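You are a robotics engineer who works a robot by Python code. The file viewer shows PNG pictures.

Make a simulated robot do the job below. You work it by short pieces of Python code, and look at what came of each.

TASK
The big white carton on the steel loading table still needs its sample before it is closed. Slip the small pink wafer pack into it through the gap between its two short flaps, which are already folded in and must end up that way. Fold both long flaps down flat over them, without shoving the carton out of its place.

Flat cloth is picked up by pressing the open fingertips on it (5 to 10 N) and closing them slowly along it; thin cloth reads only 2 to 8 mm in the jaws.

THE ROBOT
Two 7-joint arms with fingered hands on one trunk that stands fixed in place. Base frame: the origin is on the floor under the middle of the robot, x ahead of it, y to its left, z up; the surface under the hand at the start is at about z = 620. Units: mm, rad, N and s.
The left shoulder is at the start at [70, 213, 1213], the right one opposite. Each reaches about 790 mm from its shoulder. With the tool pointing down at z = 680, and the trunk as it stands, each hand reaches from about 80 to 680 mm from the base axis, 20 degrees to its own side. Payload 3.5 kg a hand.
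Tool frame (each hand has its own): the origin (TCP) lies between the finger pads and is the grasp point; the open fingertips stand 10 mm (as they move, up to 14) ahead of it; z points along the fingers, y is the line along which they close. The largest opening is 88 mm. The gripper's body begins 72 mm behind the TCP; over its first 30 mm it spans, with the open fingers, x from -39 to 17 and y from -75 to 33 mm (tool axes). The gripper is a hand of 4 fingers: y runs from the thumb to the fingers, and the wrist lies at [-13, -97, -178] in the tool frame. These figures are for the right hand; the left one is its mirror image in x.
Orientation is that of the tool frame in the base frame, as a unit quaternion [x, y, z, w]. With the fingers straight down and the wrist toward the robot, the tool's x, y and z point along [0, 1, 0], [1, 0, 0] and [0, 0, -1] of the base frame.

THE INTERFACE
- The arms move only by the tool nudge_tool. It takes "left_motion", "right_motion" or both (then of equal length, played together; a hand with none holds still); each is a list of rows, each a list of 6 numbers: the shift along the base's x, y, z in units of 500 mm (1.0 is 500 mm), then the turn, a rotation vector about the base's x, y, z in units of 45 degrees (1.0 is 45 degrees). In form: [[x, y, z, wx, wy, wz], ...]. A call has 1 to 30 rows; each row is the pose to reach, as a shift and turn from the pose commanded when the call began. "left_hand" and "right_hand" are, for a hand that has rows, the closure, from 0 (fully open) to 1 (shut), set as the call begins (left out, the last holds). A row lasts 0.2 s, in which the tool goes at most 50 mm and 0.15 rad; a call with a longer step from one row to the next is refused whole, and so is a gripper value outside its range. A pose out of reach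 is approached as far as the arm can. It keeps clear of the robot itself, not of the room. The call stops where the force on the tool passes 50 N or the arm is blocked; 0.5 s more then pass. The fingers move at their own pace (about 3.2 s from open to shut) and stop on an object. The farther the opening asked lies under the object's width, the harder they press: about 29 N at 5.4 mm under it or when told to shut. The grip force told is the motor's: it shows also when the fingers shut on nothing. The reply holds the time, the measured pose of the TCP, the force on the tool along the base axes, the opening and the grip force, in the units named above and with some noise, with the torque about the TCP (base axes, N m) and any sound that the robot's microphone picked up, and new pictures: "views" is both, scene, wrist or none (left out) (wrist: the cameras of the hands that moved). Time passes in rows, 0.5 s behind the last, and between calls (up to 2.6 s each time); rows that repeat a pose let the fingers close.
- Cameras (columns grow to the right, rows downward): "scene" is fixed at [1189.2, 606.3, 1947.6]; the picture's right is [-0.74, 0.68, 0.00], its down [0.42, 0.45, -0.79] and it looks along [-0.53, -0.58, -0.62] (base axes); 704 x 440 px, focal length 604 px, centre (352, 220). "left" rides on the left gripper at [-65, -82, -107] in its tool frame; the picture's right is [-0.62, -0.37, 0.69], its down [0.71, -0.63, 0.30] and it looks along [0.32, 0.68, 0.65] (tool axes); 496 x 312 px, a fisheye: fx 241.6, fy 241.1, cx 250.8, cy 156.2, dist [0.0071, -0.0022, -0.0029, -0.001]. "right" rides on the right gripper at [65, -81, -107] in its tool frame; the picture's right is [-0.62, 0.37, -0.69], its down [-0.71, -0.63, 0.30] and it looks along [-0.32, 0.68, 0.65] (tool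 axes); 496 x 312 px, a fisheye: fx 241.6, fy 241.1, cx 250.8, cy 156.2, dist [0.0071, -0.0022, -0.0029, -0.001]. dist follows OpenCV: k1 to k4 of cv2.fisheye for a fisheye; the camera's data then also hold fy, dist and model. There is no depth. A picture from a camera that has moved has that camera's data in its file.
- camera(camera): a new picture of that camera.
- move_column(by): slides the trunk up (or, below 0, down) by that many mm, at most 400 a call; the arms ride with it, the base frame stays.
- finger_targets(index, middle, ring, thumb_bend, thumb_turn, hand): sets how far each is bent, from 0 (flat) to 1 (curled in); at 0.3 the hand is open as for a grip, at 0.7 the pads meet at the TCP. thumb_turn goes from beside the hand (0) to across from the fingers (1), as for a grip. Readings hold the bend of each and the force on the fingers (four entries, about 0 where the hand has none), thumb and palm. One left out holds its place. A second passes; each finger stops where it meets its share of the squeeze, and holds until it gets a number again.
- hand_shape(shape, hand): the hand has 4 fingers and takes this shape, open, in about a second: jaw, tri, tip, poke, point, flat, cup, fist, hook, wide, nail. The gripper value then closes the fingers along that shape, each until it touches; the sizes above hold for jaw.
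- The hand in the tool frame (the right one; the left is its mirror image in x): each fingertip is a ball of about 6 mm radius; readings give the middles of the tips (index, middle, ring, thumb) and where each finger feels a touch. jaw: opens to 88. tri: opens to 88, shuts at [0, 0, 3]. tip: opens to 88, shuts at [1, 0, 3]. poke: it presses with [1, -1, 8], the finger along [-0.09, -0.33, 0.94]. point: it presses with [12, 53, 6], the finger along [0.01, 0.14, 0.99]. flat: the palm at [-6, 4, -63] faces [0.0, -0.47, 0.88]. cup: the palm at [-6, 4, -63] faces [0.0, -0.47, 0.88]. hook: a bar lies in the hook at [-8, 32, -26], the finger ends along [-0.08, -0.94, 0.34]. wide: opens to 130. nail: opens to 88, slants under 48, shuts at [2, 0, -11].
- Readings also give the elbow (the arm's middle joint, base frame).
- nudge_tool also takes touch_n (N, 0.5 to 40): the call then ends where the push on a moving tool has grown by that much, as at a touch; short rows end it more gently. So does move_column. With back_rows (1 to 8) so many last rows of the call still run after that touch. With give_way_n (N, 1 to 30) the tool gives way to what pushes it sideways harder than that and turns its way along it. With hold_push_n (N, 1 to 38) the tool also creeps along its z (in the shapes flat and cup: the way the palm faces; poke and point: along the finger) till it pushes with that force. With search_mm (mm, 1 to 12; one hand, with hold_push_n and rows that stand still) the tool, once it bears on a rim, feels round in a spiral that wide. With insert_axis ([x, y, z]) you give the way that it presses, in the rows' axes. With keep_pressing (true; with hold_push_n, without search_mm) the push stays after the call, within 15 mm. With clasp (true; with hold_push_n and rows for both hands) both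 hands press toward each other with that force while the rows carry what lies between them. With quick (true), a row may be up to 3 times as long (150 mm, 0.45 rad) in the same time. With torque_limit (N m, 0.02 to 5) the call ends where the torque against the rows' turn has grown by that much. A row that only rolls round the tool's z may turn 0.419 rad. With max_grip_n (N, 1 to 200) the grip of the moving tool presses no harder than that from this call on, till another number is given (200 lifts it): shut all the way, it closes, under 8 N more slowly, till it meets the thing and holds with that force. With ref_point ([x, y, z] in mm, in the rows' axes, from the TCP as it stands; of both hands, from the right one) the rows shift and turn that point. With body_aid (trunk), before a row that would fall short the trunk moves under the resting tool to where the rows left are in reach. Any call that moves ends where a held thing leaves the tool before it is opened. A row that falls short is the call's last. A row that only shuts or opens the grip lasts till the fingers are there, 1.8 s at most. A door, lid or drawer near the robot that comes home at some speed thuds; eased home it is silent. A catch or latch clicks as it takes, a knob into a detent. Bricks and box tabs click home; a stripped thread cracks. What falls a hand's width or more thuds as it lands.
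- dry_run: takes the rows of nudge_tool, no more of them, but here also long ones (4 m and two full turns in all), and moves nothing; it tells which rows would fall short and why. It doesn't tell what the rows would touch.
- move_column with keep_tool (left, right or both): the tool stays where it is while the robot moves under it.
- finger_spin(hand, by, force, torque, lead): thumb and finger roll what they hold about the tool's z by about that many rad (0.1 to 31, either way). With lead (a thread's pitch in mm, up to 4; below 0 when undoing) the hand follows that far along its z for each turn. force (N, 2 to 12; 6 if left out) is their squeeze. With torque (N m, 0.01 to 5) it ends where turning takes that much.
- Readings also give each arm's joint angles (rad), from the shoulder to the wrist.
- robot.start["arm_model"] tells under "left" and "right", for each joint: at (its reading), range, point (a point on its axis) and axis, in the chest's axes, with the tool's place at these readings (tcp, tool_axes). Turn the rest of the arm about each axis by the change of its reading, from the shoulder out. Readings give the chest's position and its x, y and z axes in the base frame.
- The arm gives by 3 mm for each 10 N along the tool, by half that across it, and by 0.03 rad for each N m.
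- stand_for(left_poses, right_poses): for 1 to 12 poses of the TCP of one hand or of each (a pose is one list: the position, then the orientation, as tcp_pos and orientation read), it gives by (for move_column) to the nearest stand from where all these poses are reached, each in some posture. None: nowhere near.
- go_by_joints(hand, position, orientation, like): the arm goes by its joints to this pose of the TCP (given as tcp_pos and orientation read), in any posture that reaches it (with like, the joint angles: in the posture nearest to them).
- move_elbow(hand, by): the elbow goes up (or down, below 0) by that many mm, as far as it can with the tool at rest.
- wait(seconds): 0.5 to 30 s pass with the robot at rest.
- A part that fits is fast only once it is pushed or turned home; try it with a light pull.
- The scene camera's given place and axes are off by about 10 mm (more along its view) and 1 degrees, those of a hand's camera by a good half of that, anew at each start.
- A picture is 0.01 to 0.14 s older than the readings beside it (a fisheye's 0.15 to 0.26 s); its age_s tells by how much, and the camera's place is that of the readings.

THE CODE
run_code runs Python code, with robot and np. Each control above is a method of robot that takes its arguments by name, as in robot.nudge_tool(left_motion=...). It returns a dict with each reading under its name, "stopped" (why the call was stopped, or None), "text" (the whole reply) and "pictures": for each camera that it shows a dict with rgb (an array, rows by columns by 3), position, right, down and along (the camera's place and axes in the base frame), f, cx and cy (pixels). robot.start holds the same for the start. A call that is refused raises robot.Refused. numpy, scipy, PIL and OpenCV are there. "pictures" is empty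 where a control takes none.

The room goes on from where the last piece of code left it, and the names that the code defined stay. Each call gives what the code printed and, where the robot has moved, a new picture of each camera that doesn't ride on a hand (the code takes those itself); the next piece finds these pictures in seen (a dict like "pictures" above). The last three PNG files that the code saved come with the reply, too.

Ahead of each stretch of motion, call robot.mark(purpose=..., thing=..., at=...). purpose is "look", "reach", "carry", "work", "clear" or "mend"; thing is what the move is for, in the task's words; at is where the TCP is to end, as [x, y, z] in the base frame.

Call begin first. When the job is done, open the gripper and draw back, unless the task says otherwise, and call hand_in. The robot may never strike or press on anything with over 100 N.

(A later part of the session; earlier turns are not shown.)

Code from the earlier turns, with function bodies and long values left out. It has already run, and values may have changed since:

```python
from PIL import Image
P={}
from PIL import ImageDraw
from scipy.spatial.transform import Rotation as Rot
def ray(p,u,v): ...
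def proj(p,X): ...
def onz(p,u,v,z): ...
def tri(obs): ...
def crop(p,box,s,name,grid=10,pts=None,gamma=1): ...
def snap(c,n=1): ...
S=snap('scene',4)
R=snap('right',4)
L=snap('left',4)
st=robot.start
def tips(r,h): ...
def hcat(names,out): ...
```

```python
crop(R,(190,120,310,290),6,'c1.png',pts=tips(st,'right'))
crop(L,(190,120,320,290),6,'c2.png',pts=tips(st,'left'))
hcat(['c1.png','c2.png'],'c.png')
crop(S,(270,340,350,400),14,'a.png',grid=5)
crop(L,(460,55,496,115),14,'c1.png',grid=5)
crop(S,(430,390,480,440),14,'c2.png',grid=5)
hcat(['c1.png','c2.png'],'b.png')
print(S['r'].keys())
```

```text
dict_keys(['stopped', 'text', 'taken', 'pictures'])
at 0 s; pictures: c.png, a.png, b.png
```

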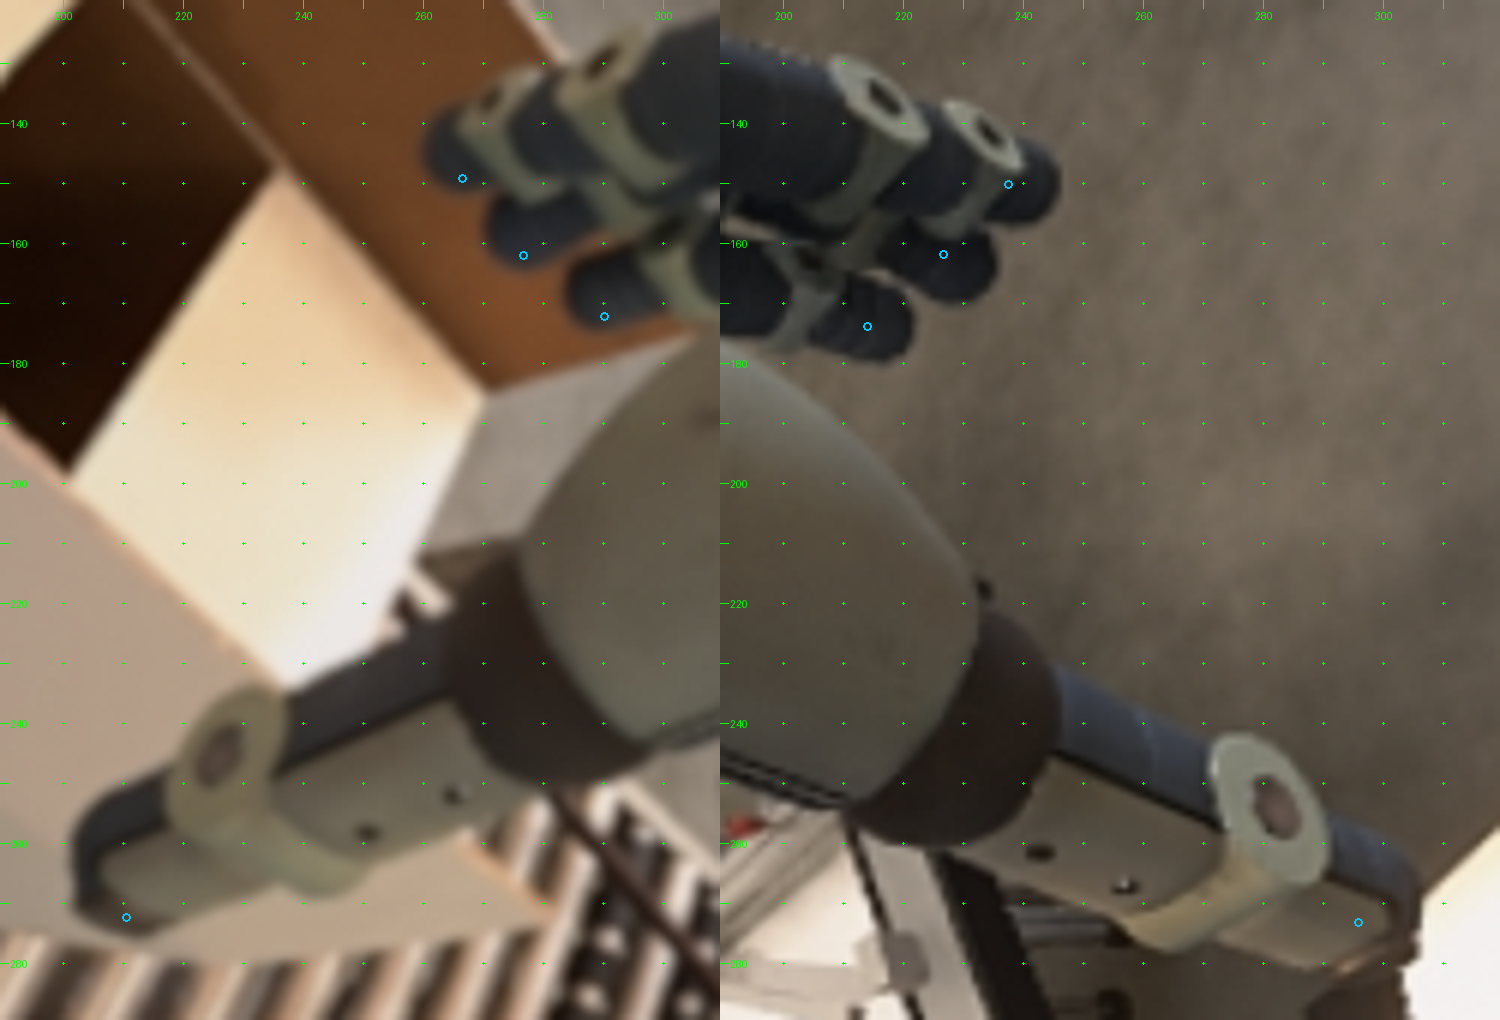

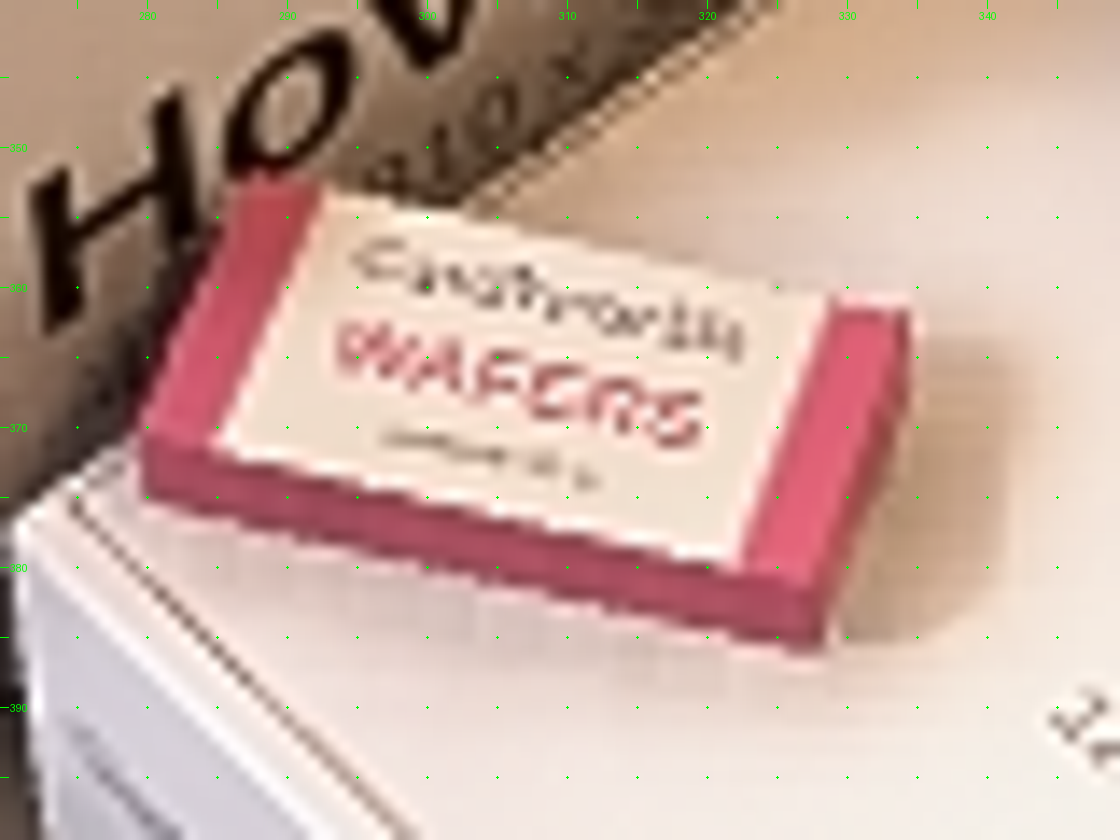

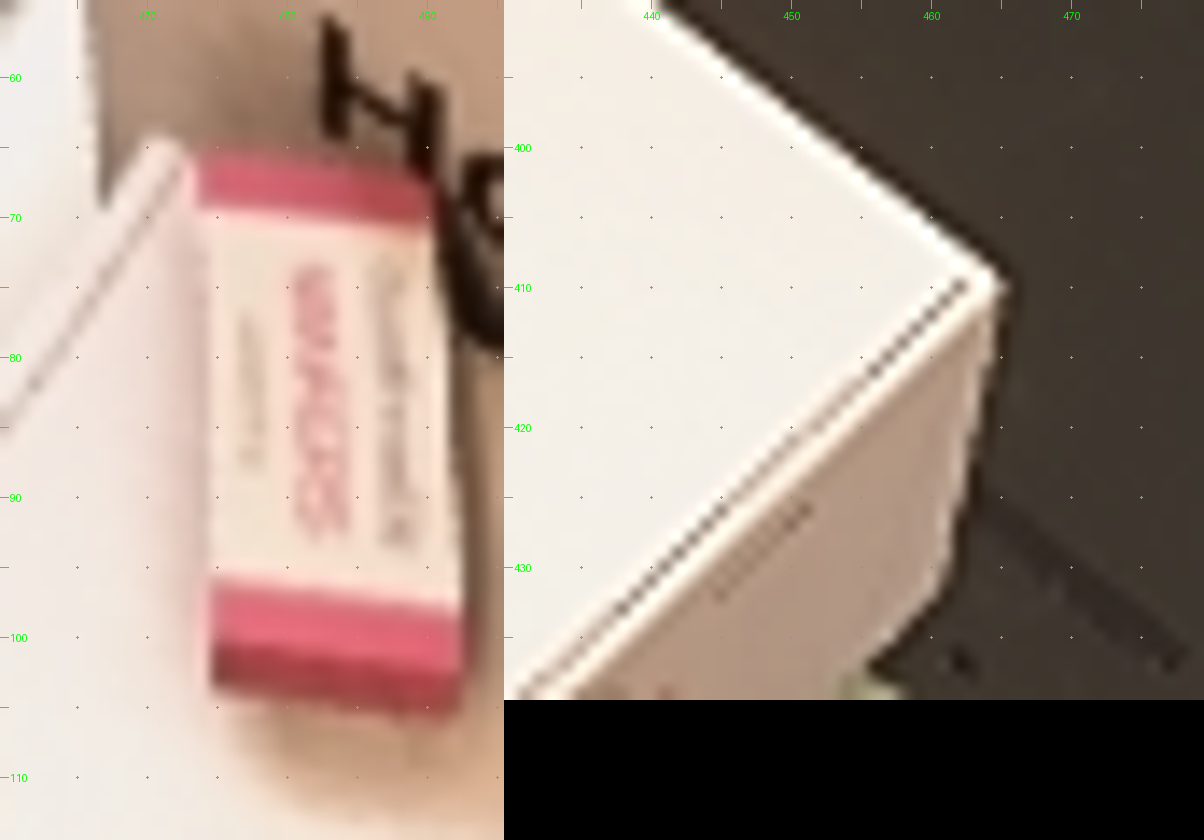

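```python
from scipy.optimize import least_squares
def corr(p,e):
    # e: shift (cam axes) and rotvec (cam axes)
    M=np.array([p['right'],p['down'],p['along']]).T
    q=dict(p); q['position']=np.array(p['position'])+M@e[:3]
    M2=M@Rot.from_rotvec(e[3:]).as_matrix(); q['right'],q['down'],q['along']=M2.T
    return q
def Rz(a): return Rot.from_rotvec([0,0,a]).as_matrix()
names=['cx','cy','cyaw','W','Ln','H','z0','an','af','F','s1','s2','px','py','pyaw','pl','pw','ph','bz','bx','by','byaw','bw','bl']
x0=dict(cx=585,cy=-470,cyaw=0,W=310,Ln=430,H=390,z0=620,an=0.15,af=0,F=155,s1=0,s2=0,px=620,py=-165,pyaw=0.55,pl=110,pw=60,ph=22,bz=722,bx=560,by=-25,byaw=0,bw=280,bl=390)
def model(g):
    C=lambda a,b,c: np.array([g['cx'],g['cy'],g['z0']])+Rz(g['cyaw'])@np.array([a,b,c])
    w,l,h,F=g['W']/2,g['Ln']/2,g['H'],g['F']; m={}
    for s,n in((1,'p'),(-1,'m')):
        m['nh'+n]=C(-w,s*l,h);m['fh'+n]=C(w,s*l,h);m['nb'+n]=C(-w,s*l,0);m['fb'+n]=C(w,s*l,0)
        m['nt'+n]=C(-w+F*np.sin(g['an']),s*l,h+F*np.cos(g['an']));m['ft'+n]=C(w-F*np.sin(g['af']),s*l,h+F*np.cos(g['af']))
        a=g['s1'] if s>0 else g['s2']
        m['gn'+n]=C(-w+4,s*(l-F*np.cos(a)),h+F*np.sin(a));m['gf'+n]=C(w-4,s*(l-F*np.cos(a)),h+F*np.sin(a))
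        for t,k in((1,'f'),(-1,'n')):
            for zz,kk in((0,'b'),(g['ph'],'t')):
                m['p'+k+n+kk]=np.array([g['px'],g['py'],g['bz']+zz])+Rz(g['pyaw'])@np.array([t*g['pw']/2,s*g['pl']/2,0])
            m['b'+k+n]=np.array([g['bx'],g['by'],g['bz']])+Rz(g['byaw'])@np.array([t*g['bw']/2,s*g['bl']/2,0])
    return m
nom=np.array([[5,49,2],[-9,50,3],[-23,50,0],[0,-50,1]],float)
def toolpts(r,h,pts): return np.array(r[h+'_tcp_pos'])+Rot.from_quat(r[h+'_orientation']).apply(pts)
TR=toolpts(st,'right',nom);TL=toolpts(st,'left',nom*[-1,1,1])
OBS=[]
def add(p,c,l):
    for k,u,v,*w in l: OBS.append((p,c,k,u,v,w[0] if w else 1))
add(S,0,[('ftp',228,239),('fhp',237,292.5),('ntp',331.5,183),('ntm',223.5,116.8),('nhp',341.3,231),('fhm',140.5,207),('nhm',238.5,161),('ftm',125.7,155),('gnm',270.5,184.3),('gnp',299,203.5),('fbp',254.3,399.5),
 ('bnm',351.5,319.5),('bfm',270.2,376.5),('bnp',465,410),('pfpt',328,381.3),('pnpt',334.3,361.6),('pnmt',286.5,351.4),('pfmt',279.2,370.4),('pfmb',279.7,375),('pfpb',328.2,386.2),
 (TR[0],289.8,81),(TR[1],285.5,80),(TR[3],321.5,67.3),(TL[0],530.8,291),(TL[1],540.6,297.7),(TL[2],549.3,301.3)])
add(R,1,[('ftp',203,31),('fhp',169,69),('ntp',97.5,90.5),('ntm',282.5,272.5),('nhp',73,143,2),('fhm',270.5,185.5),('gfp',206.5,114.3),('gfm',235.5,147.5),('nbp',65,185,2),('nbm',158,267,2),
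 ('bnm',58,171),('bfp',58.5,40.5),('pfpt',80.5,101.5),('pnpt',73.5,118),(TR[0],267,144.5),(TR[1],276.7,157.7),(TR[2],290,168.3),(TR[3],212,264.5,2)])
add(L,2,[('bfp',402.5,151.5),('bnp',466.5,218.5),('bfm',470.5,64),('pfmt',473.4,65.3),('pnmt',490.3,67.3),('pfpt',474.5,100.3),('pnpt',492.6,102.6),('pfpb',474.5,103.6),('pnpb',492.3,105.6),
 (TL[0],239,150),(TL[1],229,163.5),(TL[2],215.5,173.5),(TL[3],296,271,2)])
def fit(xinit=None):
    def res(x):
        g=dict(zip(names,x[18:]));m=model(g);E=x[:18].reshape(3,6);out=[]
        for p,c,k,u,v,w in OBS:
            X=m[k] if isinstance(k,str) else k
            out+=list((proj(corr(p,E[c]),X)-[u,v])/(0.7*w))
        out+=list(E[0]/[8,8,14,.012,.012,.012])+list(E[1]/[4,4,6,.008,.008,.008])+list(E[2]/[4,4,6,.008,.008,.008])
        out+=[(g['z0']-620)/5,(g['W']-312)/4,(g['H']-392)/4]
        return np.array(out)
    x=np.r_[np.zeros(18),[x0[n] for n in names]] if xinit is None else xinit
    s=least_squares(res,x,x_scale='jac',loss='soft_l1')
    return s
s=fit();E=s.x[:18].reshape(3,6);G=dict(zip(names,s.x[18:]));M=model(G)
sd=np.sqrt(np.diag(np.linalg.inv(s.jac.T@s.jac)))
np.set_printoptions(precision=3,suppress=True,linewidth=160)
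print(E);print({k:(round(v,3),round(d,3)) for (k,v),d in zip(G.items(),sd[18:])});print(np.round(s.fun,1))
for k,v in M.items():print(k,v.round())
```

```text
[[ 0.703 -8.876 10.286 -0.009  0.007  0.007]
 [ 0.413  3.424 -3.51  -0.002 -0.005 -0.008]
 [-1.028  0.868 -3.672  0.005  0.    -0.001]]
{'cx': (np.float64(577.719), np.float64(1.567)), 'cy': (np.float64(-465.31), np.float64(1.685)), 'cyaw': (np.float64(0.009), np.float64(0.004)), 'W': (np.float64(306.955), np.float64(1.763)), 'Ln': (np.float64(427.924), np.float64(1.888)), 'H': (np.float64(388.991), np.float64(2.87)), 'z0': (np.float64(619.636), np.float64(3.197)), 'an': (np.float64(0.175), np.float64(0.01)), 'af': (np.float64(0.001), np.float64(0.011)), 'F': (np.float64(154.672), np.float64(1.092)), 's1': (np.float64(-0.001), np.float64(0.014)), 's2': (np.float64(-0.003), np.float64(0.015)), 'px': (np.float64(616.557), np.float64(2.163)), 'py': (np.float64(-169.501), np.float64(2.243)), 'pyaw': (np.float64(0.557), np.float64(0.01)), 'pl': (np.float64(124.867), np.float64(1.45)), 'pw': (np.float64(60.278), np.float64(1.314)), 'ph': (np.float64(20.155), np.float64(1.732)), 'bz': (np.float64(713.483), np.float64(3.309)), 'bx': (np.float64(556.024), np.float64(2.382)), 'by': (np.float64(-25.501), np.float64(1.989)), 'byaw': (np.float64(0.0), np.float64(0.004)), 'bw': (np.float64(276.177), np.float64(1.904)), 'bl': (np.float64(388.553), np.float64(2.102))}
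[-0.2 -0.9  0.1  0.4 -0.2  1.1 -0.  -0.1 -0.5 -0.8 -0.7 -0.9  0.1  0.2  0.3  0.3  0.6  0.3  0.1  0.2  1.3  0.5  0.2 -0.5 -0.1  0.1 -0.6 -0.5 -0.6 -0.1  0.4
  0.2  1.   0.2 -0.4 -0.1 -0.2  0.6 -0.6  0.1  0.   0.2  0.2 -0.4  0.3 -0.1  2.5  0.8 -0.5 -0.5 -0.4 -0.4  0.5 -0.2 -0.3  0.4 -0.4  0.3 -0.  -0.1 -0.5 -0.7
  0.  -0.8  0.5  0.3  0.6  0.1  0.2 -0.4  0.5  0.6 -0.2 -0.4 -0.3  0.  -1.3  0.4 -0.1  0.   0.2  0.5  0.5 -0.4 -0.3  0.5 -0.5 -1.2 -0.1  0.3 -0.6  0.1  0.1
 -0.4  0.   0.1 -0.2 -0.5  0.5 -0.2  0.3 -0.1  0.1 -0.  -0.3  0.5  0.1  0.2 -0.3 -1.2  0.3  0.5 -0.1  0.2  0.1 -1.1  0.7 -0.8  0.6  0.6  0.1  0.9 -0.6 -0.2
 -0.6 -0.9 -0.3  0.2 -0.6  0.6  0.  -0.1 -0.1 -1.3 -0.8]
nhp [ 422. -253. 1009.]
fhp [ 729. -250. 1009.]
nbp [ 422. -253.  620.]
fbp [ 729. -250.  620.]
ntp [ 449. -252. 1161.]
ftp [ 729. -250. 1163.]
gnp [ 428. -407. 1008.]
gfp [ 727. -405. 1008.]
pfpb [ 609. -101.  713.]
pfpt [ 609. -101.  734.]
bfp [694. 169. 713.]
pnpb [ 558. -132.  713.]
pnpt [ 558. -132.  734.]
bnp [418. 169. 713.]
nhm [ 426. -681. 1009.]
fhm [ 733. -678. 1009.]
nbm [ 426. -681.  620.]
fbm [ 733. -678.  620.]
ntm [ 453. -680. 1161.]
ftm [ 733. -678. 1163.]
gnm [ 429. -526. 1008.]
gfm [ 728. -523. 1008.]
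pfmb [ 675. -207.  713.]
pfmt [ 675. -207.  734.]
bfm [ 694. -220.  713.]
pnmb [ 624. -238.  713.]
pnmt [ 624. -238.  734.]
bnm [ 418. -220.  713.]
at 0 s; pictures: none, as the robot has not moved
```

```python
AM=st['arm_model']
CH=np.array(st['chest position']);CA=np.array(st['chest axes']).T
def fk(h,q,ch=None):
    a=AM[h];ch=CH if ch is None else ch
    Rm=np.eye(3);t=np.zeros(3);pts=[];ax=[]
    for i in range(7):
        p=np.array(a['point'][i]);n=np.array(a['axis'][i]);n=n/np.linalg.norm(n)
        pts.append(Rm@p+t);ax.append(Rm@n)
        Ri=Rot.from_rotvec(n*(q[i]-a['at'][i])).as_matrix()
        t=t+Rm@(p-Ri@p);Rm=Rm@Ri
    tcp=Rm@np.array(a['tcp'])+t;T=Rm@np.array(a['tool_axes']).T
    return ch+CA@tcp,CA@T,np.array([ch+CA@p for p in pts]),np.array([CA@n for n in ax])
Sc=corr(S,E[0])
allp=[]
for h in('left','right'):
    t,T,pts,ax=fk(h,st[h+'_joint angles']);print(t,pts.round(),np.linalg.norm(np.diff(pts,axis=0),axis=1),((pts[4:]-t)@T).round(),sep='\n');allp+=list(pts)
    print([ (round((p-Sc['position'])@Sc['along']/604.4,2)) for p in pts])
crop(Sc,(500,30,704,320),4,'a.png',pts=allp)
crop(Sc,(260,0,520,170),5,'b.png',pts=allp)
```

```text
[ 506.403  324.934 1316.875]
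[[  70.  145. 1213.]
 [  70.  213. 1213.]
 [ 102.  198. 1294.]
 [ 194.  188. 1481.]
 [ 342.  351. 1518.]
 [ 409.  337. 1495.]
 [ 442.  337. 1451.]]
[ 67.5    88.573 208.562 223.489  72.269  55.021]
[[  27. -164. -202.]
 [  13.  -97. -178.]
 [  13.  -64. -134.]]
[np.float64(2.17), np.float64(2.1), np.float64(2.0), np.float64(1.74), np.float64(1.42), np.float64(1.39), np.float64(1.41)]
[ 370.814 -419.706 1347.587]
[[  70. -146. 1213.]
 [  70. -213. 1213.]
 [  86. -210. 1300.]
 [ 132. -230. 1502.]
 [ 203. -439. 1538.]
 [ 274. -433. 1525.]
 [ 307. -433. 1481.]]
[ 67.4    88.489 208.602 223.504  72.389  54.961]
[[ -18. -168. -190.]
 [ -13.  -97. -178.]
 [ -13.  -64. -134.]]
[np.float64(2.44), np.float64(2.5), np.float64(2.4), np.float64(2.17), np.float64(2.26), np.float64(2.21), np.float64(2.23)]
at 0 s; pictures: a.png, b.png
```

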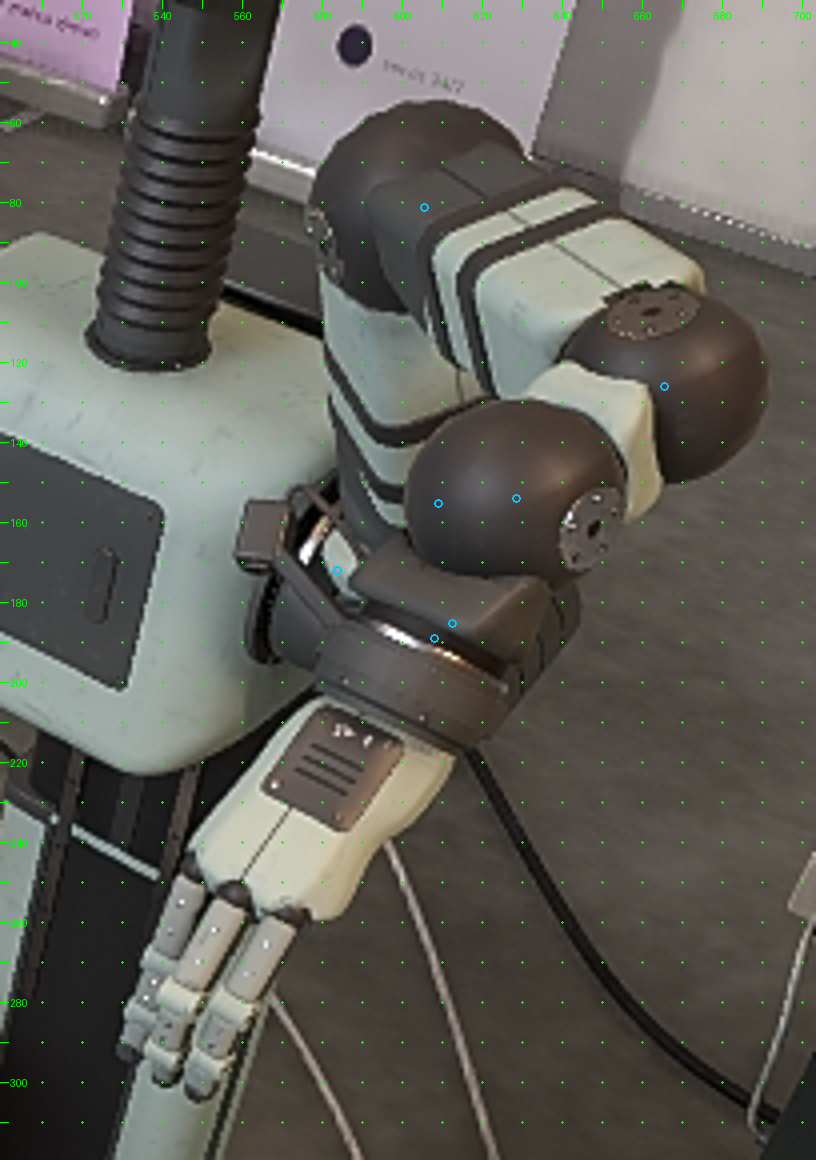

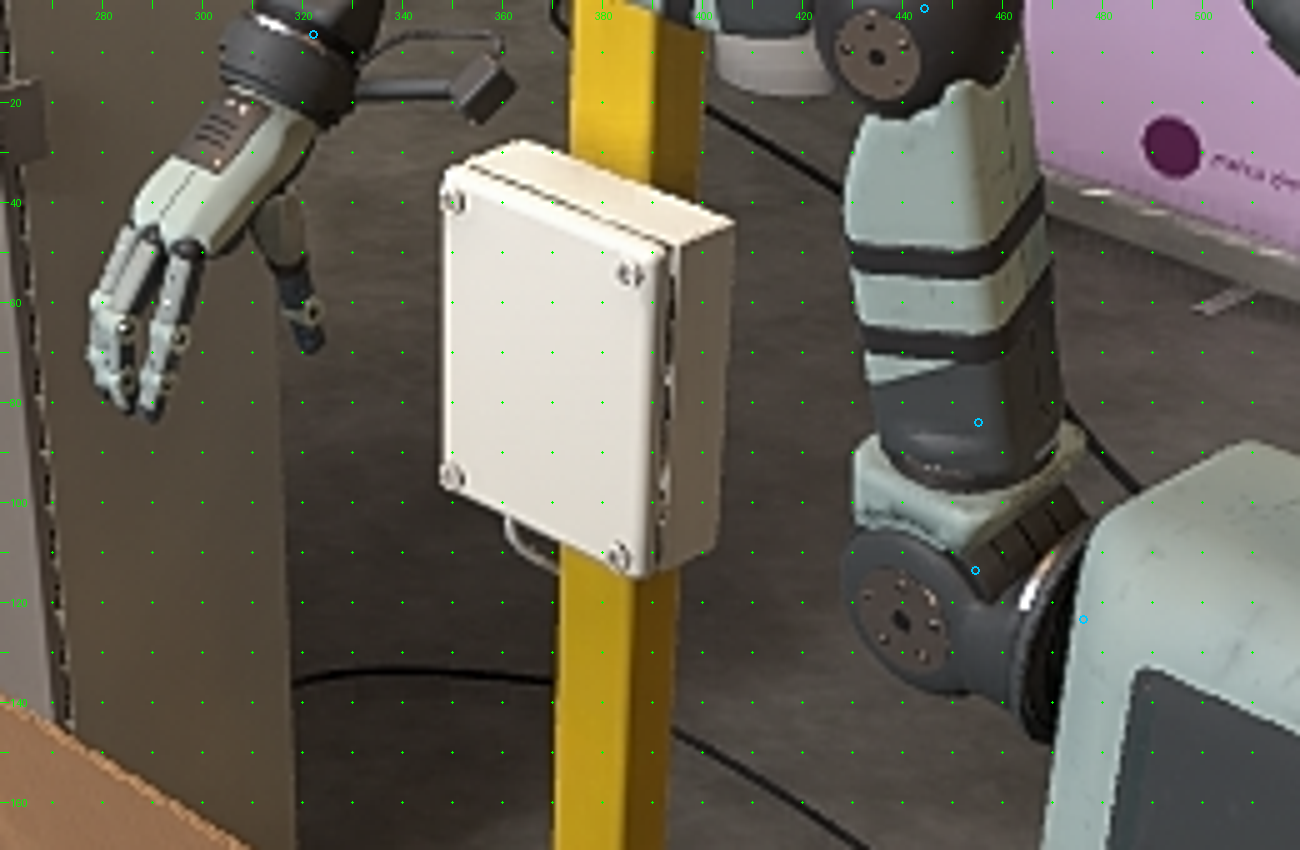

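```python
print('post',onz(Sc,380,262,60))
R0=np.array([[0,1,0],[1,0,0],[0,0,-1.]]).T
def ori(yaw=0,pitch=0,tilt=0):
    # yaw about base z; pitch>0 swings the fingers forward (about tool x); tilt>0 leans the wrist toward tool +x
    return Rz(np.radians(yaw))@R0@Rot.from_rotvec([-np.radians(pitch),0,0]).as_matrix()@Rot.from_rotvec([0,-np.radians(tilt),0]).as_matrix()
print(ori(0,30,0),ori(0,0,30))
def boxd(P,c,Rm,half):
    q=np.abs((P-c)@Rm)-half
    return np.linalg.norm(np.maximum(q,0),axis=-1)+np.minimum(q.max(axis=-1),0)
CC=np.array([G['cx'],G['cy'],G['z0']]);RC=Rz(G['cyaw']);Wh,Lh,H,F=G['W']/2,G['Ln']/2,G['H'],G['F']
def Ry(a): return Rot.from_rotvec([0,a,0]).as_matrix()
def world(an=G['an'],af=G['af']):
    B={}
    B['wn']=(CC+RC@[-Wh,0,H/2],RC,np.array([2,Lh,H/2]));B['wf']=(CC+RC@[Wh,0,H/2],RC,np.array([2,Lh,H/2]))
    B['wp']=(CC+RC@[0,Lh,H/2],RC,np.array([Wh,2,H/2]));B['wm']=(CC+RC@[0,-Lh,H/2],RC,np.array([Wh,2,H/2]))
    B['sp']=(CC+RC@[0,Lh-F/2,H-2],RC,np.array([Wh,F/2,2]));B['sm']=(CC+RC@[0,-Lh+F/2,H-2],RC,np.array([Wh,F/2,2]))
    B['fn']=(CC+RC@(np.array([-Wh,0,H])+Ry(an)@[0,0,F/2]),RC@Ry(an),np.array([2,Lh,F/2]))
    B['ff']=(CC+RC@(np.array([Wh,0,H])+Ry(-af)@[0,0,F/2]),RC@Ry(-af),np.array([2,Lh,F/2]))
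    B['box']=(np.array([G['bx'],G['by'],G['bz']-47]),np.eye(3),np.array([G['bw']/2,G['bl']/2,47]))
    return B
def seg(a,b,ra,rb,n): 
    t=np.linspace(0,1,n)[:,None]; return np.c_[np.array(a)*(1-t)+np.array(b)*t,ra*(1-t)+rb*t]
def handsph(w=88,h='right'):
    y=w/2+6; d={}
    d['fing']=np.vstack([np.vstack([seg([x,y,2],[x*1.1,max(y+4,35+y*.35),-25],7,9,4),seg([x*1.1,max(y+4,35+y*.35),-25],[x*1.2,25,-68],9,10,5)]) for x in(5,-9,-23)])
    d['thumb']=np.vstack([seg([0,-y,1],[0,-25-y*.4,-40],7,11,5),seg([0,-25-y*.4,-40],[0,-25,-80],12,16,4)])
    d['palm']=np.vstack([seg([x,18,-72],[x*.8-3,-35,-100],16,20,4) for x in(4,-23)])
    d['cuff']=seg([-13,-55,-122],[-13,-97,-178],40,42,4)
    d['cam']=np.array([[69,-88,-114,22],[45,-75,-118,10]])
    if h=='left':
        for k in d: d[k]=d[k]*[-1,1,1,1]
    return d
def clear(t,T,pts,B,w=88,h='right',extra=None,skip=()):
    d={k:np.c_[t+v[:,:3]@T.T,v[:,3]] for k,v in {**handsph(w,h),**(extra or {})}.items()}
    if pts is not None:
        d['wrist']=seg(pts[4],pts[5],42,42,3);d['fore']=seg(pts[3],pts[4],54,45,9);d['upper']=seg(pts[1],pts[3],55,55,8)
    out={}
    for k,v in d.items():
        out[k]=min((round(float((boxd(v[:,:3],*b)-v[:,3]).min())),n) for n,b in B.items() if (k,n) not in skip and n not in skip)
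    return out
def ik(h,t,T,q,ch=None,it=60):
    q=np.array(q,float);lo,hi=np.array(AM[h]['range']).T;lo=lo+.02;hi=hi-.005
    for i in range(it):
        t1,T1,pts,ax=fk(h,q,ch);e=np.r_[(t-t1)/300,Rot.from_matrix(T@T1.T).as_rotvec()]
        if np.linalg.norm(e)<1e-3:break
        J=np.vstack([np.cross(ax,t1-pts).T/300,ax.T]);free=np.ones(7,bool)
        for _ in range(3):
            Jf=J*free;dq=Jf.T@np.linalg.solve(Jf@Jf.T+2e-3*np.eye(6),e)
            bad=((q>=hi)&(dq>0))|((q<=lo)&(dq<0))
            if not bad.any():break
            free&=~bad
        dq*=min(1,.25/max(np.abs(dq).max(),1e-9));q=np.clip(q+dq,lo,hi)
    return q,np.linalg.norm(e)
def allik(h,t,T,ch=None,n=30,seed=0):
    rng=np.random.default_rng(seed);lo,hi=np.array(AM[h]['range']).T;o=[]
    for i in range(n):
        q,e=ik(h,t,T,rng.uniform(lo,hi),ch)
        if e<3e-3:o.append(q)
    return o
PC=np.array([G['px'],G['py'],G['bz']+10]);pyaw=np.degrees(G['pyaw']);ul=Rz(G['pyaw'])@[0,1,0]
for dz in(0,-100):
  for tilt in(25,35):
    t=PC+ul*20;T=ori(pyaw,0,tilt);ch=CH+[0,0,dz]
    print('dz',dz,'tilt',tilt)
    for q in sorted(allik('right',t,T,ch,n=20),key=lambda q:q[2]):
        _,_,pts,_=fk('right',q,ch);c=clear(t,T,pts,world())
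        print(q.round(2),pts[3].round(),{k:c[k] for k in('cuff','wrist','fore','upper','cam')})
```

```text
post [-319.784 -818.234   60.   ]
[[ 0.     0.866  0.5  ]
 [ 1.     0.     0.   ]
 [ 0.     0.5   -0.866]] [[ 0.     1.     0.   ]
 [ 0.866  0.    -0.5  ]
 [-0.5    0.    -0.866]]
dz 0 tilt 25
[ 1.44 -0.32 -0.3   1.09  0.02  0.37 -0.26] [ 347. -129. 1148.] {'cuff': (58, 'wp'), 'wrist': (58, 'wp'), 'fore': (65, 'wp'), 'upper': (102, 'fn'), 'cam': (62, 'box')}
[ 1.46 -0.24 -0.15  1.09  0.06  0.38 -0.4 ] [ 353. -147. 1151.] {'cuff': (58, 'wp'), 'wrist': (58, 'wp'), 'fore': (58, 'wp'), 'upper': (85, 'fn'), 'cam': (62, 'box')}
[ 1.46 -0.22 -0.11  1.09  0.07  0.38 -0.45] [ 354. -153. 1152.] {'cuff': (58, 'wp'), 'wrist': (58, 'wp'), 'fore': (56, 'fn'), 'upper': (79, 'fn'), 'cam': (62, 'box')}
[ 1.46 -0.08  0.13  1.09  0.12  0.39 -0.69] [ 359. -185. 1152.] {'cuff': (58, 'wp'), 'wrist': (57, 'wp'), 'fore': (36, 'fn'), 'upper': (54, 'fn'), 'cam': (62, 'box')}
[ 1.19  0.35  1.08  1.08  0.24  0.54 -1.66] [ 331. -289. 1094.] {'cuff': (58, 'wp'), 'wrist': (26, 'wp'), 'fore': (-19, 'fn'), 'upper': (48, 'fn'), 'cam': (62, 'box')}
[ 1.06  0.4   1.35  1.08  0.24  0.58 -1.91] [ 314. -302. 1069.] {'cuff': (58, 'wp'), 'wrist': (19, 'wp'), 'fore': (-22, 'wn'), 'upper': (61, 'fn'), 'cam': (62, 'box')}
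[ 0.93  0.42  1.6   1.08  0.23  0.62 -2.15] [ 296. -307. 1046.] {'cuff': (58, 'wp'), 'wrist': (15, 'wp'), 'fore': (-18, 'wn'), 'upper': (74, 'fn'), 'cam': (62, 'box')}
[ 0.92  0.42  1.62  1.08  0.22  0.63 -2.17] [ 295. -307. 1044.] {'cuff': (58, 'wp'), 'wrist': (15, 'wp'), 'fore': (-17, 'wn'), 'upper': (75, 'fn'), 'cam': (62, 'box')}
[ 0.74  0.4   1.95  1.09  0.18  0.67 -2.5 ] [ 269. -302. 1012.] {'cuff': (58, 'wp'), 'wrist': (13, 'wp'), 'fore': (-11, 'wn'), 'upper': (97, 'fn'), 'cam': (62, 'box')}
dz 0 tilt 35
[ 1.41 -0.31 -0.12  1.07  0.29  0.44 -0.4 ] [ 344. -127. 1139.] {'cuff': (77, 'box'), 'wrist': (82, 'wp'), 'fore': (87, 'wp'), 'upper': (104, 'fn'), 'cam': (42, 'box')}
[ 1.42 -0.18  0.09  1.07  0.31  0.49 -0.63] [ 352. -156. 1140.] {'cuff': (77, 'box'), 'wrist': (82, 'wp'), 'fore': (68, 'fn'), 'upper': (77, 'fn'), 'cam': (42, 'box')}
[ 1.41 -0.11  0.22  1.07  0.32  0.52 -0.76] [ 354. -174. 1139.] {'cuff': (77, 'box'), 'wrist': (82, 'wp'), 'fore': (56, 'fn'), 'upper': (63, 'fn'), 'cam': (42, 'box')}
[ 1.4  -0.03  0.35  1.07  0.33  0.56 -0.92] [ 355. -193. 1135.] {'cuff': (77, 'box'), 'wrist': (82, 'wp'), 'fore': (41, 'fn'), 'upper': (49, 'fn'), 'cam': (42, 'box')}
[ 1.11  0.33  1.17  1.08  0.18  0.74 -1.87] [ 323. -282. 1074.] {'cuff': (77, 'box'), 'wrist': (43, 'wp'), 'fore': (-4, 'fn'), 'upper': (53, 'fn'), 'cam': (42, 'box')}
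[ 1.08  0.34  1.22  1.09  0.17  0.75 -1.93] [ 319. -286. 1069.] {'cuff': (77, 'box'), 'wrist': (42, 'wp'), 'fore': (-3, 'wn'), 'upper': (56, 'fn'), 'cam': (42, 'box')}
[ 0.92  0.38  1.51  1.09  0.06  0.78 -2.27] [ 295. -295. 1038.] {'cuff': (77, 'box'), 'wrist': (36, 'wp'), 'fore': (2, 'wn'), 'upper': (74, 'fn'), 'cam': (42, 'box')}
[ 0.77  0.37  1.78  1.09 -0.04  0.78 -2.59] [ 272. -293. 1011.] {'cuff': (77, 'box'), 'wrist': (37, 'wp'), 'fore': (12, 'wp'), 'upper': (94, 'fn'), 'cam': (42, 'box')}
[ 0.66  0.33  1.97  1.09 -0.11  0.77 -2.82] [ 255. -285.  993.] {'cuff': (77, 'box'), 'wrist': (41, 'wp'), 'fore': (22, 'wp'), 'upper': (110, 'wn'), 'cam': (42, 'box')}
[ 0.48  0.2   2.35  1.08 -0.24  0.71  3.  ] [ 224. -252.  962.] {'cuff': (77, 'box'), 'wrist': (59, 'wp'), 'fore': (49, 'wn'), 'upper': (142, 'wn'), 'cam': (42, 'box')}
dz -100 tilt 25
[ 1.79 -0.36 -0.22  1.45 -0.05  0.39 -0.29] [ 348. -116. 1147.] {'cuff': (58, 'wp'), 'wrist': (58, 'wp'), 'fore': (64, 'wp'), 'upper': (112, 'fn'), 'cam': (62, 'box')}
[ 1.8  -0.31 -0.16  1.45 -0.01  0.39 -0.35] [ 351. -127. 1150.] {'cuff': (58, 'wp'), 'wrist': (58, 'wp'), 'fore': (63, 'wp'), 'upper': (101, 'fn'), 'cam': (62, 'box')}
[ 1.81 -0.23 -0.05  1.45  0.04  0.39 -0.45] [ 356. -147. 1153.] {'cuff': (58, 'wp'), 'wrist': (58, 'wp'), 'fore': (58, 'wp'), 'upper': (83, 'fn'), 'cam': (62, 'box')}
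[ 1.81 -0.09  0.13  1.45  0.13  0.4  -0.62] [ 362. -182. 1154.] {'cuff': (58, 'wp'), 'wrist': (58, 'wp'), 'fore': (38, 'fn'), 'upper': (54, 'fn'), 'cam': (62, 'box')}
[ 1.26  0.54  1.42  1.41  0.55  0.7  -1.74] [ 323. -340. 1026.] {'cuff': (58, 'wp'), 'wrist': (17, 'wp'), 'fore': (-41, 'wn'), 'upper': (44, 'fn'), 'cam': (62, 'box')}
[ 1.17  0.55  1.57  1.41  0.56  0.74 -1.85] [ 315. -344. 1008.] {'cuff': (58, 'wp'), 'wrist': (12, 'wp'), 'fore': (-38, 'wn'), 'upper': (52, 'fn'), 'cam': (62, 'box')}
[ 1.06  0.56  1.73  1.41  0.56  0.78 -1.98] [ 304. -345.  987.] {'cuff': (58, 'wp'), 'wrist': (8, 'wp'), 'fore': (-33, 'wn'), 'upper': (62, 'wn'), 'cam': (62, 'box')}
[ 0.88  0.53  2.01  1.41  0.54  0.86 -2.23] [ 284. -341.  951.] {'cuff': (58, 'wp'), 'wrist': (2, 'wp'), 'fore': (-35, 'wp'), 'upper': (83, 'wn'), 'cam': (62, 'box')}
[ 0.81  0.51  2.12  1.42  0.52  0.9  -2.34] [ 275. -336.  937.] {'cuff': (58, 'wp'), 'wrist': (1, 'wp'), 'fore': (-32, 'wp'), 'upper': (91, 'wn'), 'cam': (62, 'box')}
dz -100 tilt 35
[ 1.77 -0.37 -0.09  1.46  0.24  0.46 -0.33] [ 346. -108. 1140.] {'cuff': (77, 'box'), 'wrist': (82, 'wp'), 'fore': (96, 'wp'), 'upper': (118, 'fn'), 'cam': (42, 'box')}
[ 1.78 -0.3  -0.    1.45  0.28  0.47 -0.42] [ 352. -125. 1142.] {'cuff': (77, 'box'), 'wrist': (82, 'wp'), 'fore': (88, 'wp'), 'upper': (102, 'fn'), 'cam': (42, 'box')}
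[ 1.78 -0.21  0.11  1.45  0.33  0.5  -0.54] [ 358. -148. 1143.] {'cuff': (77, 'box'), 'wrist': (82, 'wp'), 'fore': (73, 'fn'), 'upper': (80, 'fn'), 'cam': (42, 'box')}
[ 1.75 -0.05  0.31  1.44  0.41  0.55 -0.74] [ 365. -189. 1138.] {'cuff': (77, 'box'), 'wrist': (82, 'wp'), 'fore': (42, 'fn'), 'upper': (45, 'fn'), 'cam': (42, 'box')}
[ 1.28  0.48  1.32  1.43  0.5   0.87 -1.76] [ 331. -325. 1027.] {'cuff': (77, 'box'), 'wrist': (40, 'wp'), 'fore': (-23, 'wn'), 'upper': (37, 'fn'), 'cam': (42, 'box')}
[ 1.17  0.51  1.48  1.44  0.47  0.92 -1.93] [ 319. -333. 1005.] {'cuff': (77, 'box'), 'wrist': (34, 'wp'), 'fore': (-24, 'wn'), 'upper': (47, 'fn'), 'cam': (42, 'box')}
[ 1.08  0.53  1.61  1.44  0.42  0.95 -2.07] [ 308. -337.  986.] {'cuff': (77, 'box'), 'wrist': (29, 'wp'), 'fore': (-22, 'wn'), 'upper': (58, 'wn'), 'cam': (42, 'box')}
[ 0.86  0.52  1.91  1.45  0.28  1.01 -2.44] [ 281. -335.  944.] {'cuff': (77, 'box'), 'wrist': (24, 'wp'), 'fore': (-11, 'wn'), 'upper': (85, 'wn'), 'cam': (42, 'box')}
[ 0.71  0.47  2.1   1.46  0.14  1.04 -2.72] [ 261. -324.  915.] {'cuff': (77, 'box'), 'wrist': (27, 'wp'), 'fore': (1, 'wn'), 'upper': (105, 'wn'), 'cam': (42, 'box')}
[ 0.42  0.2   2.55  1.45 -0.28  1.01  2.73] [ 212. -255.  856.] {'cuff': (77, 'box'), 'wrist': (63, 'wp'), 'fore': (53, 'wn'), 'upper': (153, 'wn'), 'cam': (42, 'box')}
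at 0 s; pictures: none, as the robot has not moved
```

```python
from scipy.interpolate import CubicSpline, PchipInterpolator
from scipy.spatial.transform import RotationSpline, Slerp
def path(keys,step=42,astep=0.12,ease=True,n=None):
    # keys: list of (pos,Rmat); first = current. smooth spline, resampled
    Pn=np.array([k[0] for k in keys],float);Rs=Rot.from_matrix([k[1] for k in keys])
    d=[max(np.linalg.norm(Pn[i+1]-Pn[i])/step,(Rs[i+1]*Rs[i].inv()).magnitude()/astep) for i in range(len(keys)-1)]
    u=np.r_[0,np.cumsum(d)];sp=PchipInterpolator(u,Pn)
    rv=np.array([(r*Rs[0].inv()).as_rotvec() for r in Rs]);rs=PchipInterpolator(u,rv)
    uu=np.linspace(0,u[-1],400);pp=sp(uu);rr=Rot.from_rotvec(rs(uu))
    c=np.r_[0,np.cumsum(np.maximum(np.linalg.norm(np.diff(pp,axis=0),axis=1)/step,(rr[1:]*rr[:-1].inv()).magnitude()/astep))]
    N=n or int(np.ceil(c[-1]+(1.2 if ease else 0)))
    w=np.ones(N)
    if ease and N>3: w[0]=.55;w[-1]=.45;w[-2]=.8
    ui=np.interp(np.cumsum(w)/w.sum()*c[-1],c,uu)
    return [(sp(x),(Rot.from_rotvec(rs(x))*Rs[0]).as_matrix()) for x in ui]
CMD={h:(np.array(st[h+'_tcp_pos']),R0.copy()) for h in('left','right')}
LAST=st
def rows(poses,h='right',frm=None):
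    p0,T0=frm or CMD[h]
    return [list(map(float,np.r_[(p-p0)/500,Rot.from_matrix(T@T0.T).as_rotvec()/(np.pi/4)])) for p,T in poses]
def sim(poses,q,h='right',B=None,w=88,extra=None,ch=None,show=True,skip=()):
    out=[]
    for i,(p,T) in enumerate(poses):
        q,e=ik(h,p,T,q,ch);_,_,pts,_=fk(h,q,ch);c=clear(p,T,pts,(B[i] if isinstance(B,list) else B) or world(),w,h,extra,skip)
        m=sorted((v,k) for k,v in c.items())[:3]
        if show:print(i,p.round(),q.round(2),'e%.3f'%e,'elb',pts[3].round(),' '.join(f'{k}-{v[1]}:{v[0]}' for v,k in m))
        out.append((q,e,m[0][0][0]))
    return out
TG=ori(pyaw,0,30);PG=PC+ul*22
keys=[CMD['right'],(np.array([440,-130,1260.]),ori(15,15,10)),(np.array([520,-60,1000.]),ori(28,8,24)),(PG-TG[:,2]*110,TG)]
ps=path(keys);o=sim(ps,st['right_joint angles'])
r=robot.dry_run(right_motion=rows(ps));print(r)
```

```text
0 [ 377. -399. 1347.] [ 2.96 -0.1  -1.27  1.59 -1.36 -0.71  0.11] e0.000 elb [ 133. -210. 1503.] fing-fn:179 thumb-fn:213 palm-fn:248
1 [ 383. -360. 1345.] [ 2.96 -0.24 -1.27  1.72 -1.36 -0.63  0.08] e0.000 elb [ 131. -171. 1500.] fing-fn:178 thumb-fn:206 palm-fn:246
2 [ 389. -320. 1340.] [ 2.96 -0.37 -1.26  1.84 -1.37 -0.54  0.07] e0.000 elb [ 130. -133. 1492.] fing-fn:175 thumb-fn:196 palm-fn:240
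3 [ 396. -281. 1332.] [ 2.96 -0.38 -1.2   1.85 -1.38 -0.5   0.09] e0.078 elb [ 131. -128. 1490.] fing-fn:169 thumb-fn:184 palm-fn:232
4 [ 404. -243. 1322.] [ 2.96 -0.38 -1.11  1.86 -1.36 -0.45  0.09] e0.162 elb [ 133. -127. 1489.] fing-fn:162 thumb-fn:169 palm-fn:222
5 [ 412. -206. 1308.] [ 2.96 -0.38 -0.99  1.87 -1.29 -0.39  0.06] e0.237 elb [ 136. -126. 1488.] fing-fn:155 thumb-fn:156 palm-fn:211
6 [ 423. -171. 1291.] [ 2.96 -0.38 -0.83  1.91 -1.17 -0.31  0.02] e0.295 elb [ 140. -123. 1487.] thumb-fn:148 fing-fn:154 palm-fn:202
7 [ 435. -139. 1269.] [ 2.96 -0.38 -0.63  1.96 -0.99 -0.21 -0.04] e0.323 elb [ 143. -119. 1484.] thumb-fn:143 fing-fn:157 palm-fn:195
8 [ 449. -116. 1240.] [ 2.96 -0.38 -0.38  2.02 -0.74 -0.09 -0.08] e0.304 elb [ 146. -113. 1481.] thumb-fn:138 fing-fn:160 wrist-fn:181
9 [ 461. -100. 1205.] [ 2.96 -0.38 -0.11  2.08 -0.44  0.04 -0.08] e0.249 elb [ 148. -106. 1478.] thumb-fn:137 wrist-fn:160 fing-fn:163
10 [ 473.  -87. 1168.] [ 2.96 -0.38  0.13  2.15 -0.15  0.14 -0.02] e0.161 elb [ 147. -100. 1476.] thumb-fn:142 cuff-fn:161 palm-fn:163
11 [ 483.  -77. 1130.] [ 2.95 -0.19  0.43  2.23  0.24  0.18 -0.04] e0.000 elb [ 150. -146. 1490.] thumb-fn:149 cuff-fn:150 palm-fn:156
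12 [ 494.  -69. 1092.] [ 2.83 -0.27  0.43  2.2   0.26  0.27 -0.02] e0.000 elb [ 181. -124. 1473.] cuff-fn:145 palm-fn:155 thumb-fn:156
13 [ 504.  -63. 1054.] [ 2.7  -0.34  0.4   2.14  0.28  0.34 -0.01] e0.000 elb [ 211. -104. 1450.] cuff-fn:147 palm-fn:162 wrist-fn:162
14 [ 515.  -60. 1015.] [ 2.56 -0.38  0.38  2.08  0.33  0.4  -0.03] e0.000 elb [ 242.  -93. 1423.] cuff-fn:152 wrist-fn:158 thumb-wp:160
15 [527. -61. 977.] [ 2.4  -0.38  0.36  1.99  0.39  0.45 -0.08] e0.000 elb [ 274.  -95. 1393.] cuff-fn:152 wrist-fn:155 thumb-wp:158
16 [539. -66. 938.] [ 2.25 -0.38  0.31  1.9   0.4   0.48 -0.13] e0.000 elb [ 298.  -95. 1361.] cuff-fn:149 wrist-fn:150 thumb-wp:152
17 [551. -74. 901.] [ 2.11 -0.38  0.25  1.79  0.39  0.5  -0.2 ] e0.000 elb [ 318.  -97. 1328.] cuff-fn:143 wrist-fn:143 thumb-wp:143
18 [562. -86. 864.] [ 1.97 -0.38  0.18  1.68  0.36  0.49 -0.26] e0.000 elb [ 332. -100. 1294.] thumb-wp:131 cuff-wp:133 wrist-wp:133
19 [571. -97. 835.] [ 1.87 -0.37  0.12  1.58  0.34  0.48 -0.31] e0.000 elb [ 341. -104. 1266.] fing-box:111 thumb-box:113 cuff-wp:124
20 [ 576. -104.  819.] [ 1.81 -0.36  0.09  1.52  0.32  0.47 -0.34] e0.000 elb [ 345. -108. 1251.] fing-box:94 thumb-box:97 cuff-wp:119
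{'stopped': None, 'text': "right hand would fall short: row 3, 4, 5, 6, 7, 8, 9, 10, 11, 12, 13, 14, 15, 16, 17, 18, 19, 20, 21 (row 3: the arm would meet the robot's body; short by 11.0 mm and 0.017 rad; another posture of the arm reaches the last pose; with body_aid the robot looks for a place from which the rows are in reach)\nright fingertips at the last pose, as now bent (base frame): [[614.0, -74.0, 815.0], [621.0, -84.0, 821.0], [627.0, -93.0, 830.0], [532.0, -129.0, 818.0]]", 'right hand would fall short': "row 3, 4, 5, 6, 7, 8, 9, 10, 11, 12, 13, 14, 15, 16, 17, 18, 19, 20, 21 (row 3: the arm would meet the robot's body; short by 11.0 mm and 0.017 rad; another posture of the arm reaches the last pose; with body_aid the robot looks for a place from which the rows are in reach)", 'right fingertips at the last pose, as now bent (base frame)': [[614.0, -74.0, 815.0], [621.0, -84.0, 821.0], [627.0, -93.0, 830.0], [532.0, -129.0, 818.0]], 'pictures': {}}
at 0 s; pictures: scene
```

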